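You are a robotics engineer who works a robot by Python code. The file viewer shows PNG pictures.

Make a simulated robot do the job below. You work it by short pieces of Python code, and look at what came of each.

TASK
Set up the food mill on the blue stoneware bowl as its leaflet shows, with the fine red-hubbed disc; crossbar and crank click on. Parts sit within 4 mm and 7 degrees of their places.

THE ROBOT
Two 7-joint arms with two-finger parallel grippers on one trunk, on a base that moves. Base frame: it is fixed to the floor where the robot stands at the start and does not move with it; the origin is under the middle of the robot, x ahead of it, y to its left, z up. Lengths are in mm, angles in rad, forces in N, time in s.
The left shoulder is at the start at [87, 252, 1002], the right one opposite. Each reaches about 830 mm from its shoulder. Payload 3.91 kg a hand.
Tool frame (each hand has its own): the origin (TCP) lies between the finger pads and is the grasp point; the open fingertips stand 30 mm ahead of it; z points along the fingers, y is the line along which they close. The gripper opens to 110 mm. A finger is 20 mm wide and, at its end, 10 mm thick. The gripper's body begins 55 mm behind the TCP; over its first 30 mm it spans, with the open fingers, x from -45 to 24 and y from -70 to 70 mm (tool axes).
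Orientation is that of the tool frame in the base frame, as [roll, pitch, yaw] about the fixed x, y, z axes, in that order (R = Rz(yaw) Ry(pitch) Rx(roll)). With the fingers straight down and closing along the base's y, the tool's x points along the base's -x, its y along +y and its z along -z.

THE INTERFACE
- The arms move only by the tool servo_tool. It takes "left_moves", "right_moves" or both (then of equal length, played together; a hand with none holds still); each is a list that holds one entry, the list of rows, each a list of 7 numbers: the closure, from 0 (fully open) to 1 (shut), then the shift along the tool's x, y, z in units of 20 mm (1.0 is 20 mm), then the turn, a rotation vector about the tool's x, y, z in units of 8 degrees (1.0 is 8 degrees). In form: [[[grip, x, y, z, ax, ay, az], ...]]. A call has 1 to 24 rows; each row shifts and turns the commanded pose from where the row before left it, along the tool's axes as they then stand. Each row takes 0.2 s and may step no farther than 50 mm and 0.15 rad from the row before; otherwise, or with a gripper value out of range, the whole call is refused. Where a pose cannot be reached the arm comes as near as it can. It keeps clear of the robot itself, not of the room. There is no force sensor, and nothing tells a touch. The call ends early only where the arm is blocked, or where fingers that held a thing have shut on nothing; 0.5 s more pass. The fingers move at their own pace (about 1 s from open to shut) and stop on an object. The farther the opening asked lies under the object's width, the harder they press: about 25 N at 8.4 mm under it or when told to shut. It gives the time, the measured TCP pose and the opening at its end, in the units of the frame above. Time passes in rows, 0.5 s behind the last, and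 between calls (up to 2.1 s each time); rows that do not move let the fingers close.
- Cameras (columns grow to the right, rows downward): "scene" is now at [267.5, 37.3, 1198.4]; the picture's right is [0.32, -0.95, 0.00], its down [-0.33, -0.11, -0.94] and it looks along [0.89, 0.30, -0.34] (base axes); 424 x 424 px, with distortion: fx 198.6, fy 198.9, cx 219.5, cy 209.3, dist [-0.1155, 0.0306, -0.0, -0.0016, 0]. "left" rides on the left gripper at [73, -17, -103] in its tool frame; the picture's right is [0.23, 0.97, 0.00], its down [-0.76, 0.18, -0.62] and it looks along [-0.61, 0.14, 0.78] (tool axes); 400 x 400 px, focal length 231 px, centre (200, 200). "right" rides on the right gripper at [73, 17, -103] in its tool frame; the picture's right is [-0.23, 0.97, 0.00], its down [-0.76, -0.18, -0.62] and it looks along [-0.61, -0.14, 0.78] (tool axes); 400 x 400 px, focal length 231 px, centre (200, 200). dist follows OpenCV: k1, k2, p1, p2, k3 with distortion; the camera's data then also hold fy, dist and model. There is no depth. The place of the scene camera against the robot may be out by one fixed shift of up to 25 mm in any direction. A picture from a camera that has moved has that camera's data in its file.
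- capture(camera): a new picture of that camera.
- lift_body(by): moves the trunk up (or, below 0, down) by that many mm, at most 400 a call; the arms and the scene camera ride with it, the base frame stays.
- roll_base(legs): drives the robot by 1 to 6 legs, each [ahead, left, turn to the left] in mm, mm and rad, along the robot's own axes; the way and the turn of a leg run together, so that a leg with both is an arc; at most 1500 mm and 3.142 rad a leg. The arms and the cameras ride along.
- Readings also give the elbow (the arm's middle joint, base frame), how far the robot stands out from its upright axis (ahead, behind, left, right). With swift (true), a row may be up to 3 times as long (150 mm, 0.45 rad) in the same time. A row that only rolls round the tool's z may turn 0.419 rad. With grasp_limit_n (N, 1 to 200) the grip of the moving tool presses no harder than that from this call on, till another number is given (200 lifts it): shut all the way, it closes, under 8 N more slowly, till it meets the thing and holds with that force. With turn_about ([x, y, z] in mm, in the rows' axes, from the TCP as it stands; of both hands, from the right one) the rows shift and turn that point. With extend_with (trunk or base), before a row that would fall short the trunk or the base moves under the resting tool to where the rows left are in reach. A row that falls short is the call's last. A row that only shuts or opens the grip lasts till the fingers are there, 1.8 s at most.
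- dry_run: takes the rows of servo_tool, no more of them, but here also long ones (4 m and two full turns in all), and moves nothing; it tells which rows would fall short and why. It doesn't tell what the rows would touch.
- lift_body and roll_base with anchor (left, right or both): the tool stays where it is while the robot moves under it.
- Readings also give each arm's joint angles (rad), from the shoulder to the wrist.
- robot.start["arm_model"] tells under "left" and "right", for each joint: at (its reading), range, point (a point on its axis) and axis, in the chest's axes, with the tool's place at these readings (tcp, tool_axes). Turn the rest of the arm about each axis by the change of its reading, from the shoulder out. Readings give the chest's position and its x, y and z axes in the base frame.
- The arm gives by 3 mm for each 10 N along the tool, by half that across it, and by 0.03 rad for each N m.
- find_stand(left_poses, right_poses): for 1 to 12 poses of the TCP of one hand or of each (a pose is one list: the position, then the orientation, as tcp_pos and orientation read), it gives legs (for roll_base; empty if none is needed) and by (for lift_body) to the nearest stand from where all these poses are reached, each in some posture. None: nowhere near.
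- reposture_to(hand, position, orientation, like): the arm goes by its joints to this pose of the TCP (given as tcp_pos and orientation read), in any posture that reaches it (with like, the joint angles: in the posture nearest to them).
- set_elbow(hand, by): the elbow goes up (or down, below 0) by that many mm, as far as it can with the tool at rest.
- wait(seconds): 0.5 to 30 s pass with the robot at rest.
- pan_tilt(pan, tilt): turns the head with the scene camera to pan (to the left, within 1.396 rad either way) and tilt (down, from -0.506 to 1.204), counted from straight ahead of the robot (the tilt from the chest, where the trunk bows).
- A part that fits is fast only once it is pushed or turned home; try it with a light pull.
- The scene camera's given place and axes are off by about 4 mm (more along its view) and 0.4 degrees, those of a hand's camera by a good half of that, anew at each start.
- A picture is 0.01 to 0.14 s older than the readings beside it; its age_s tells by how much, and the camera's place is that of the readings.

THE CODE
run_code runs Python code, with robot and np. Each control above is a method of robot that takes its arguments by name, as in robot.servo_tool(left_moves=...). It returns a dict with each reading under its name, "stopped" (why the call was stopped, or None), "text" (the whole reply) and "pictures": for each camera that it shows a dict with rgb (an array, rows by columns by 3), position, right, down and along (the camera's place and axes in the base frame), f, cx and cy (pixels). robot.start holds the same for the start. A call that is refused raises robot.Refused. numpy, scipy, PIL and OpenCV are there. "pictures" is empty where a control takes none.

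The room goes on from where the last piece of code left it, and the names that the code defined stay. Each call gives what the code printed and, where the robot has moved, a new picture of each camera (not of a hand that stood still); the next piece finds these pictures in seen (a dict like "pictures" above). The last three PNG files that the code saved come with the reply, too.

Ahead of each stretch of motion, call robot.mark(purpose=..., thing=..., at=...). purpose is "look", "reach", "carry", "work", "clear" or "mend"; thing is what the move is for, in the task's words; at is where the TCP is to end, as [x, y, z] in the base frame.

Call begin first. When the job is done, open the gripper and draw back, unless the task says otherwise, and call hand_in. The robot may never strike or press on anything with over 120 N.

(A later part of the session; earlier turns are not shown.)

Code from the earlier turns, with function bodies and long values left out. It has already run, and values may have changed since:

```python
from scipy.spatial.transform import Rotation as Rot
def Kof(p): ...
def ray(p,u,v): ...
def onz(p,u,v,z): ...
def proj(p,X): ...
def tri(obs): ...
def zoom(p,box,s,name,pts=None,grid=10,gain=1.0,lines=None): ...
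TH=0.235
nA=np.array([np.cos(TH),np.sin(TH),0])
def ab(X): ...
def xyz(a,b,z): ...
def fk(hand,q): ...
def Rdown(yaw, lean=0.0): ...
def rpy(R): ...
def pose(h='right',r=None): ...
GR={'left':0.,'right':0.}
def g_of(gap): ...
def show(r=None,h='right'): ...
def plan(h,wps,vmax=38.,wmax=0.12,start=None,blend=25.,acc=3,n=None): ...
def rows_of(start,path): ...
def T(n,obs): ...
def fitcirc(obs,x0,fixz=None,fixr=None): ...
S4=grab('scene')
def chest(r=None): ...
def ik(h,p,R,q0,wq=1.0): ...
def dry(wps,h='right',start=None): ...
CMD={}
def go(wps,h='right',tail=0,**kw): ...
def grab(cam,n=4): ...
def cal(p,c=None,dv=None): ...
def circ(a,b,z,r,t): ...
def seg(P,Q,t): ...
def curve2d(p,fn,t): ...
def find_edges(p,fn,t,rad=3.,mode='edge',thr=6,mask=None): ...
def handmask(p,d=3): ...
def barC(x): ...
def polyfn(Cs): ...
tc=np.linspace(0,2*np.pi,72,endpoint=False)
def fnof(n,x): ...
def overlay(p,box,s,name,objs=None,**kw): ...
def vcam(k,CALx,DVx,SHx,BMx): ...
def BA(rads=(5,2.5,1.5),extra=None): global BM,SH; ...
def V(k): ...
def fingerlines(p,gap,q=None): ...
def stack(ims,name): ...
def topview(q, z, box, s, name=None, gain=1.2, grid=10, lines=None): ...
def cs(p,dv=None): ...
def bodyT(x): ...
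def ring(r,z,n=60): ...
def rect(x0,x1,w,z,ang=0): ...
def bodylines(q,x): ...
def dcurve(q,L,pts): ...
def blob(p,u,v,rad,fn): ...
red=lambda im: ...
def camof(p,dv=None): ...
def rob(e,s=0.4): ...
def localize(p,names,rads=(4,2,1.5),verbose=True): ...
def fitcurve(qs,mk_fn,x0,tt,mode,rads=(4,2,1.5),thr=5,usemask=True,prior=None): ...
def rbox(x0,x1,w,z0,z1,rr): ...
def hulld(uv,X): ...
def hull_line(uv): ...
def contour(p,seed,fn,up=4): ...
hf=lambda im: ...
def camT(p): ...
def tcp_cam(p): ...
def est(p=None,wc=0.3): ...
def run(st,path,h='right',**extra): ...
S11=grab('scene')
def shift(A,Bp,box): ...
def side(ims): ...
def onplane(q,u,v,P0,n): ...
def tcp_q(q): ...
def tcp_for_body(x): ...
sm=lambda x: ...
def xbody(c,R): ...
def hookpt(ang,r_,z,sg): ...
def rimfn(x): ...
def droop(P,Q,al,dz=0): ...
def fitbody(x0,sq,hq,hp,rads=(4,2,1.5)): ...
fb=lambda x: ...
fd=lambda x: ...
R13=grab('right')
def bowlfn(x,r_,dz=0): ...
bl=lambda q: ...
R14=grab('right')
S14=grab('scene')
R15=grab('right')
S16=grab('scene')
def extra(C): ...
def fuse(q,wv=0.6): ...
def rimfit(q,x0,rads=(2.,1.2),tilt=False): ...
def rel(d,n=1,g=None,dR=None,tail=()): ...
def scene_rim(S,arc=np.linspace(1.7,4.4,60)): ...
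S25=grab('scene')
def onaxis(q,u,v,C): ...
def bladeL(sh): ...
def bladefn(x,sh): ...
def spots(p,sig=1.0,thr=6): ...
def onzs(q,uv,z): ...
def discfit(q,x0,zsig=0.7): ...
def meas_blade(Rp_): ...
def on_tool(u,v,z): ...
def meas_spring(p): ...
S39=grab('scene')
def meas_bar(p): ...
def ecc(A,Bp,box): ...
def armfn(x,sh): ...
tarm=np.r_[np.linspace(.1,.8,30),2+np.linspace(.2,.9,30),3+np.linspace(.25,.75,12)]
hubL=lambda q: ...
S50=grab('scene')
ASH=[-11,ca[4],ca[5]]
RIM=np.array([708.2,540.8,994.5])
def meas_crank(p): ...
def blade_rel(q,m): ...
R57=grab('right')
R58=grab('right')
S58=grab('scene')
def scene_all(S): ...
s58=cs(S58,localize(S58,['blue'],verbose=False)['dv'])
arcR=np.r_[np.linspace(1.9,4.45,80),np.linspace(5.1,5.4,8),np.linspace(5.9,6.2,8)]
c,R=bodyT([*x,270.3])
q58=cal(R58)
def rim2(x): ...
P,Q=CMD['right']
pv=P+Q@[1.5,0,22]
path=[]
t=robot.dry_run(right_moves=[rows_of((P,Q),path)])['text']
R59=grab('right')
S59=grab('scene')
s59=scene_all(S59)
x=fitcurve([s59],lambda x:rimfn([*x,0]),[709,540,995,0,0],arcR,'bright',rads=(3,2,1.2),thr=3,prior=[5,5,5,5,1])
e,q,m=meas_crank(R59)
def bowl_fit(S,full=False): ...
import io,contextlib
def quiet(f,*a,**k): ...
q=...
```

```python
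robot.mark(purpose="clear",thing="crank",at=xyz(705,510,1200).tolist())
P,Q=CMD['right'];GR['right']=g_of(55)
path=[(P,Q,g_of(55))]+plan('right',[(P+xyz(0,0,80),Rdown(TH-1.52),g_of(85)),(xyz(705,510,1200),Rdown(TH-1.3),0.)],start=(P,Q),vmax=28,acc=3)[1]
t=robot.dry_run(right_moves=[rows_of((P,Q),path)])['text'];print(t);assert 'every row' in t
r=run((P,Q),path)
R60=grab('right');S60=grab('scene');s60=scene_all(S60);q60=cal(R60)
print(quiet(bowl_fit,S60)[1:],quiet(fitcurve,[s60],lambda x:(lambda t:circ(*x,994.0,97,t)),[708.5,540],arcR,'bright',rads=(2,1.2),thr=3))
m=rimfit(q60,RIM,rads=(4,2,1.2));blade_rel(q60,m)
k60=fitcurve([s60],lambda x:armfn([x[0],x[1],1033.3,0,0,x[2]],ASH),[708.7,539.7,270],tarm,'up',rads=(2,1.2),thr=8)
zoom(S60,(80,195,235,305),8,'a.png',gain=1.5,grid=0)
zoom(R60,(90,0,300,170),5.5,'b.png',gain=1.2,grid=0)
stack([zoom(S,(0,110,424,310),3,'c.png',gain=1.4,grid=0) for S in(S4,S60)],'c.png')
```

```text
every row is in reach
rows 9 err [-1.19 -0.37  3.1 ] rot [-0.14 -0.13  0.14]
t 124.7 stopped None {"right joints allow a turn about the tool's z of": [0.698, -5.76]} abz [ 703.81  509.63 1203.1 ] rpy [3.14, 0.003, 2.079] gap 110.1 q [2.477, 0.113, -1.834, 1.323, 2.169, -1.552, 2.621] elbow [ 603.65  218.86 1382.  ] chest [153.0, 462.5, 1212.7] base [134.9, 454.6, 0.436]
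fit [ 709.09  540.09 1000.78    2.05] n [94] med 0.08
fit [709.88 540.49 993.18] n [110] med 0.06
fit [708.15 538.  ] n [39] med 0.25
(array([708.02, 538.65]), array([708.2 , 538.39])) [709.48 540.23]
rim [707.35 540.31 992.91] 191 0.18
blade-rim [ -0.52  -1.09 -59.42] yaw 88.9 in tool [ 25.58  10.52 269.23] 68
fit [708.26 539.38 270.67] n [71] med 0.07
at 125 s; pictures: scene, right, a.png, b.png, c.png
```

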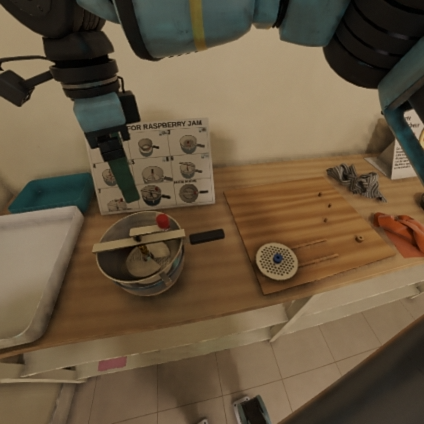

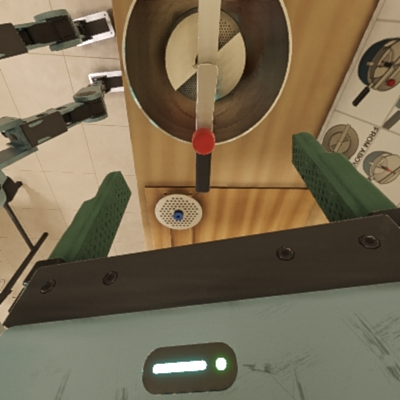

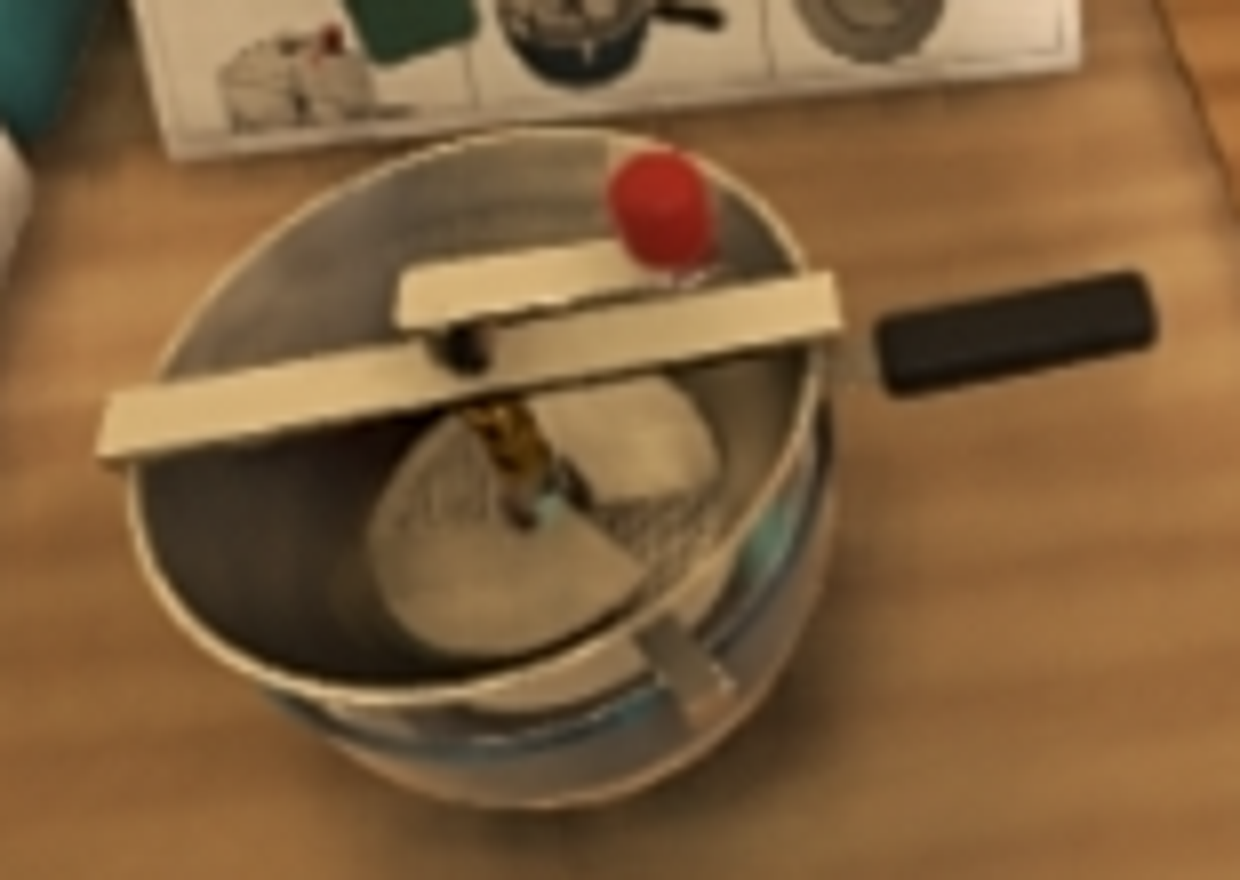

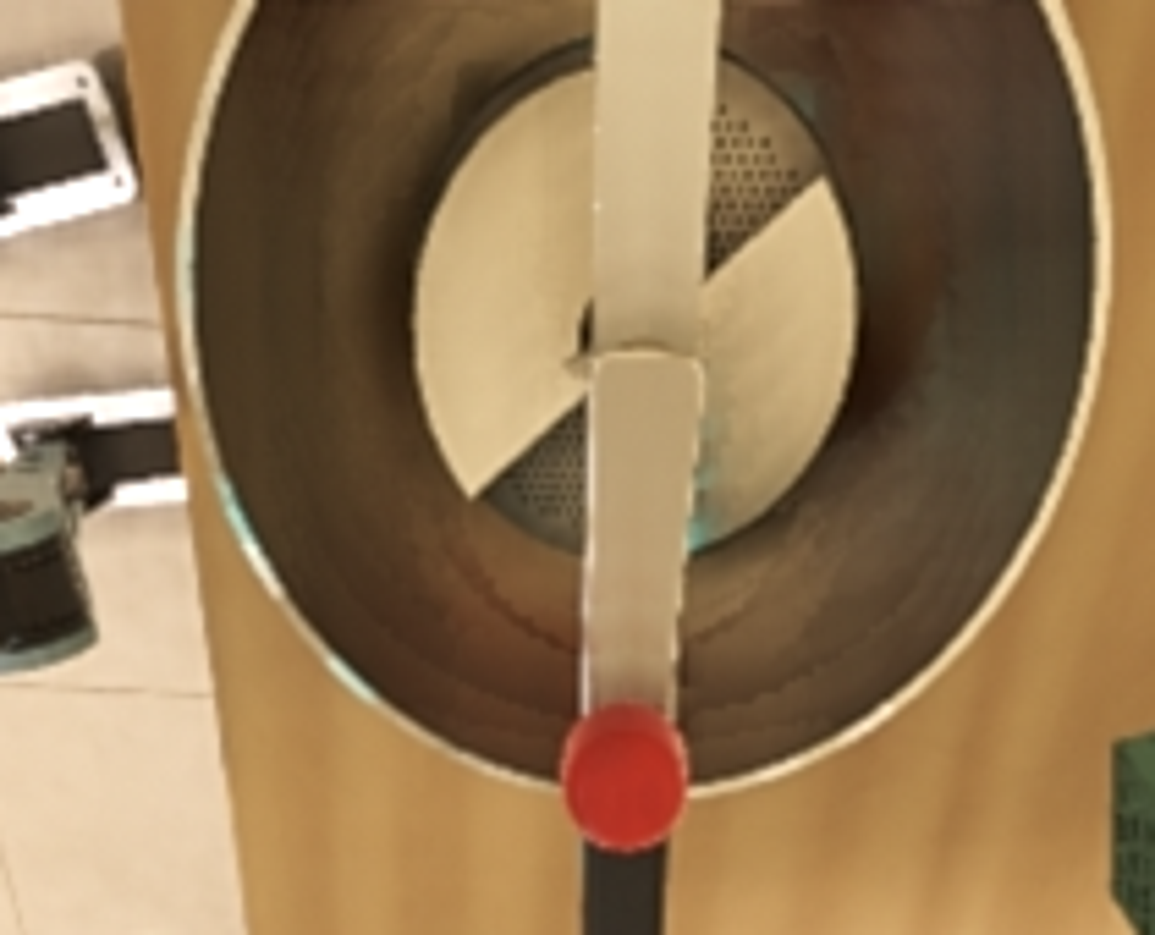

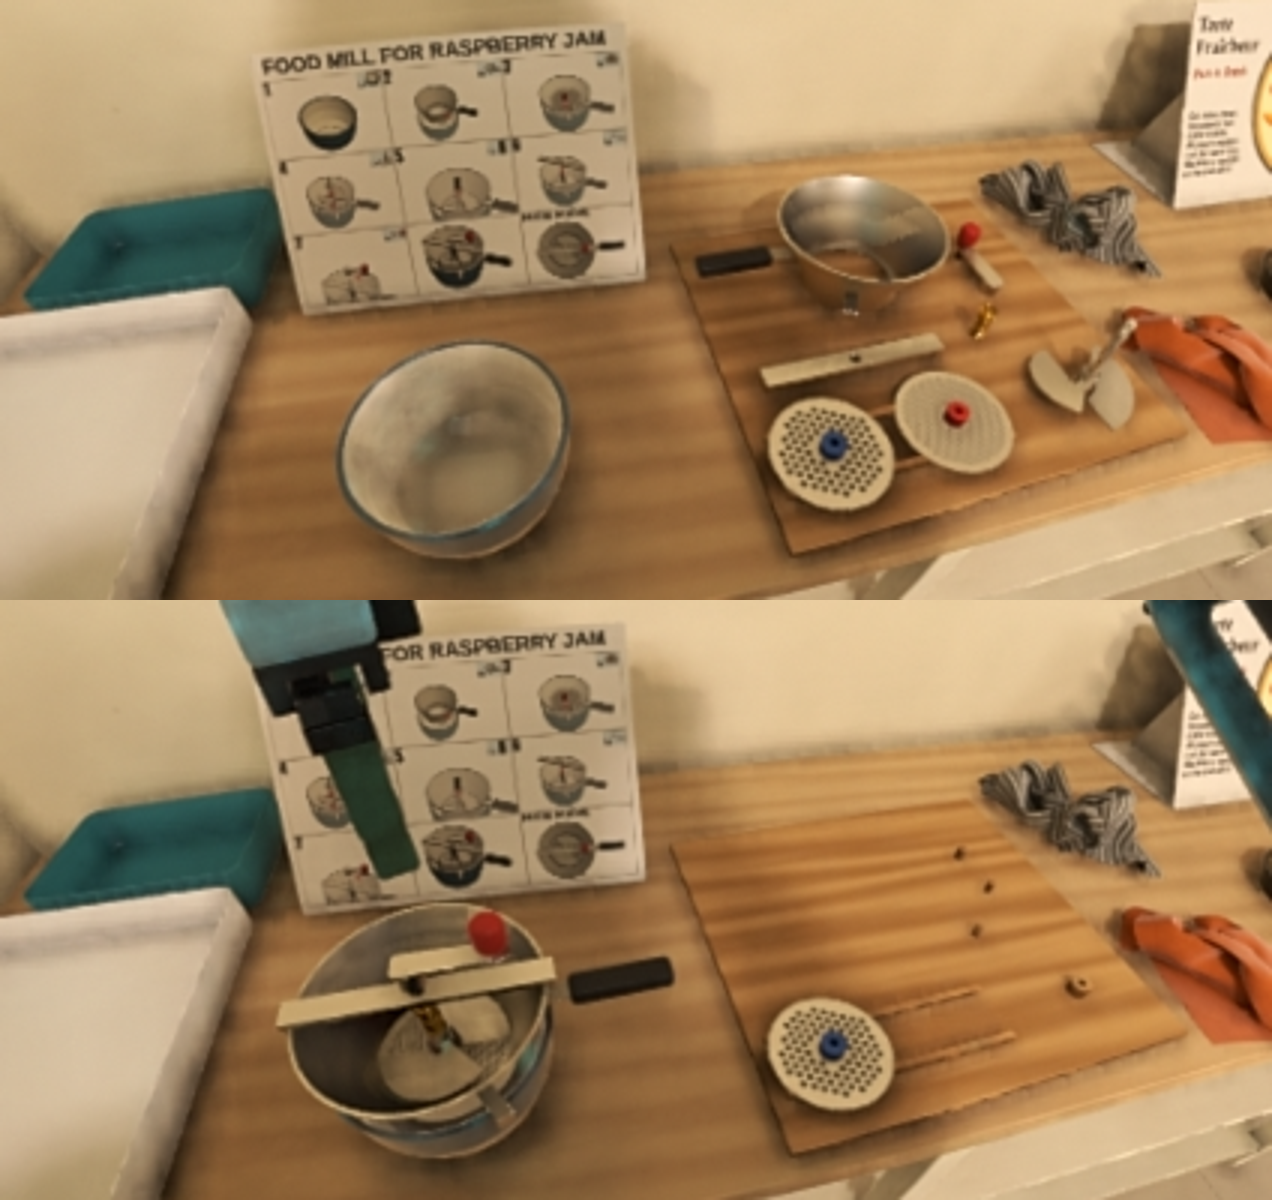

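Request:
hand_in()

```text
Handed in.
```

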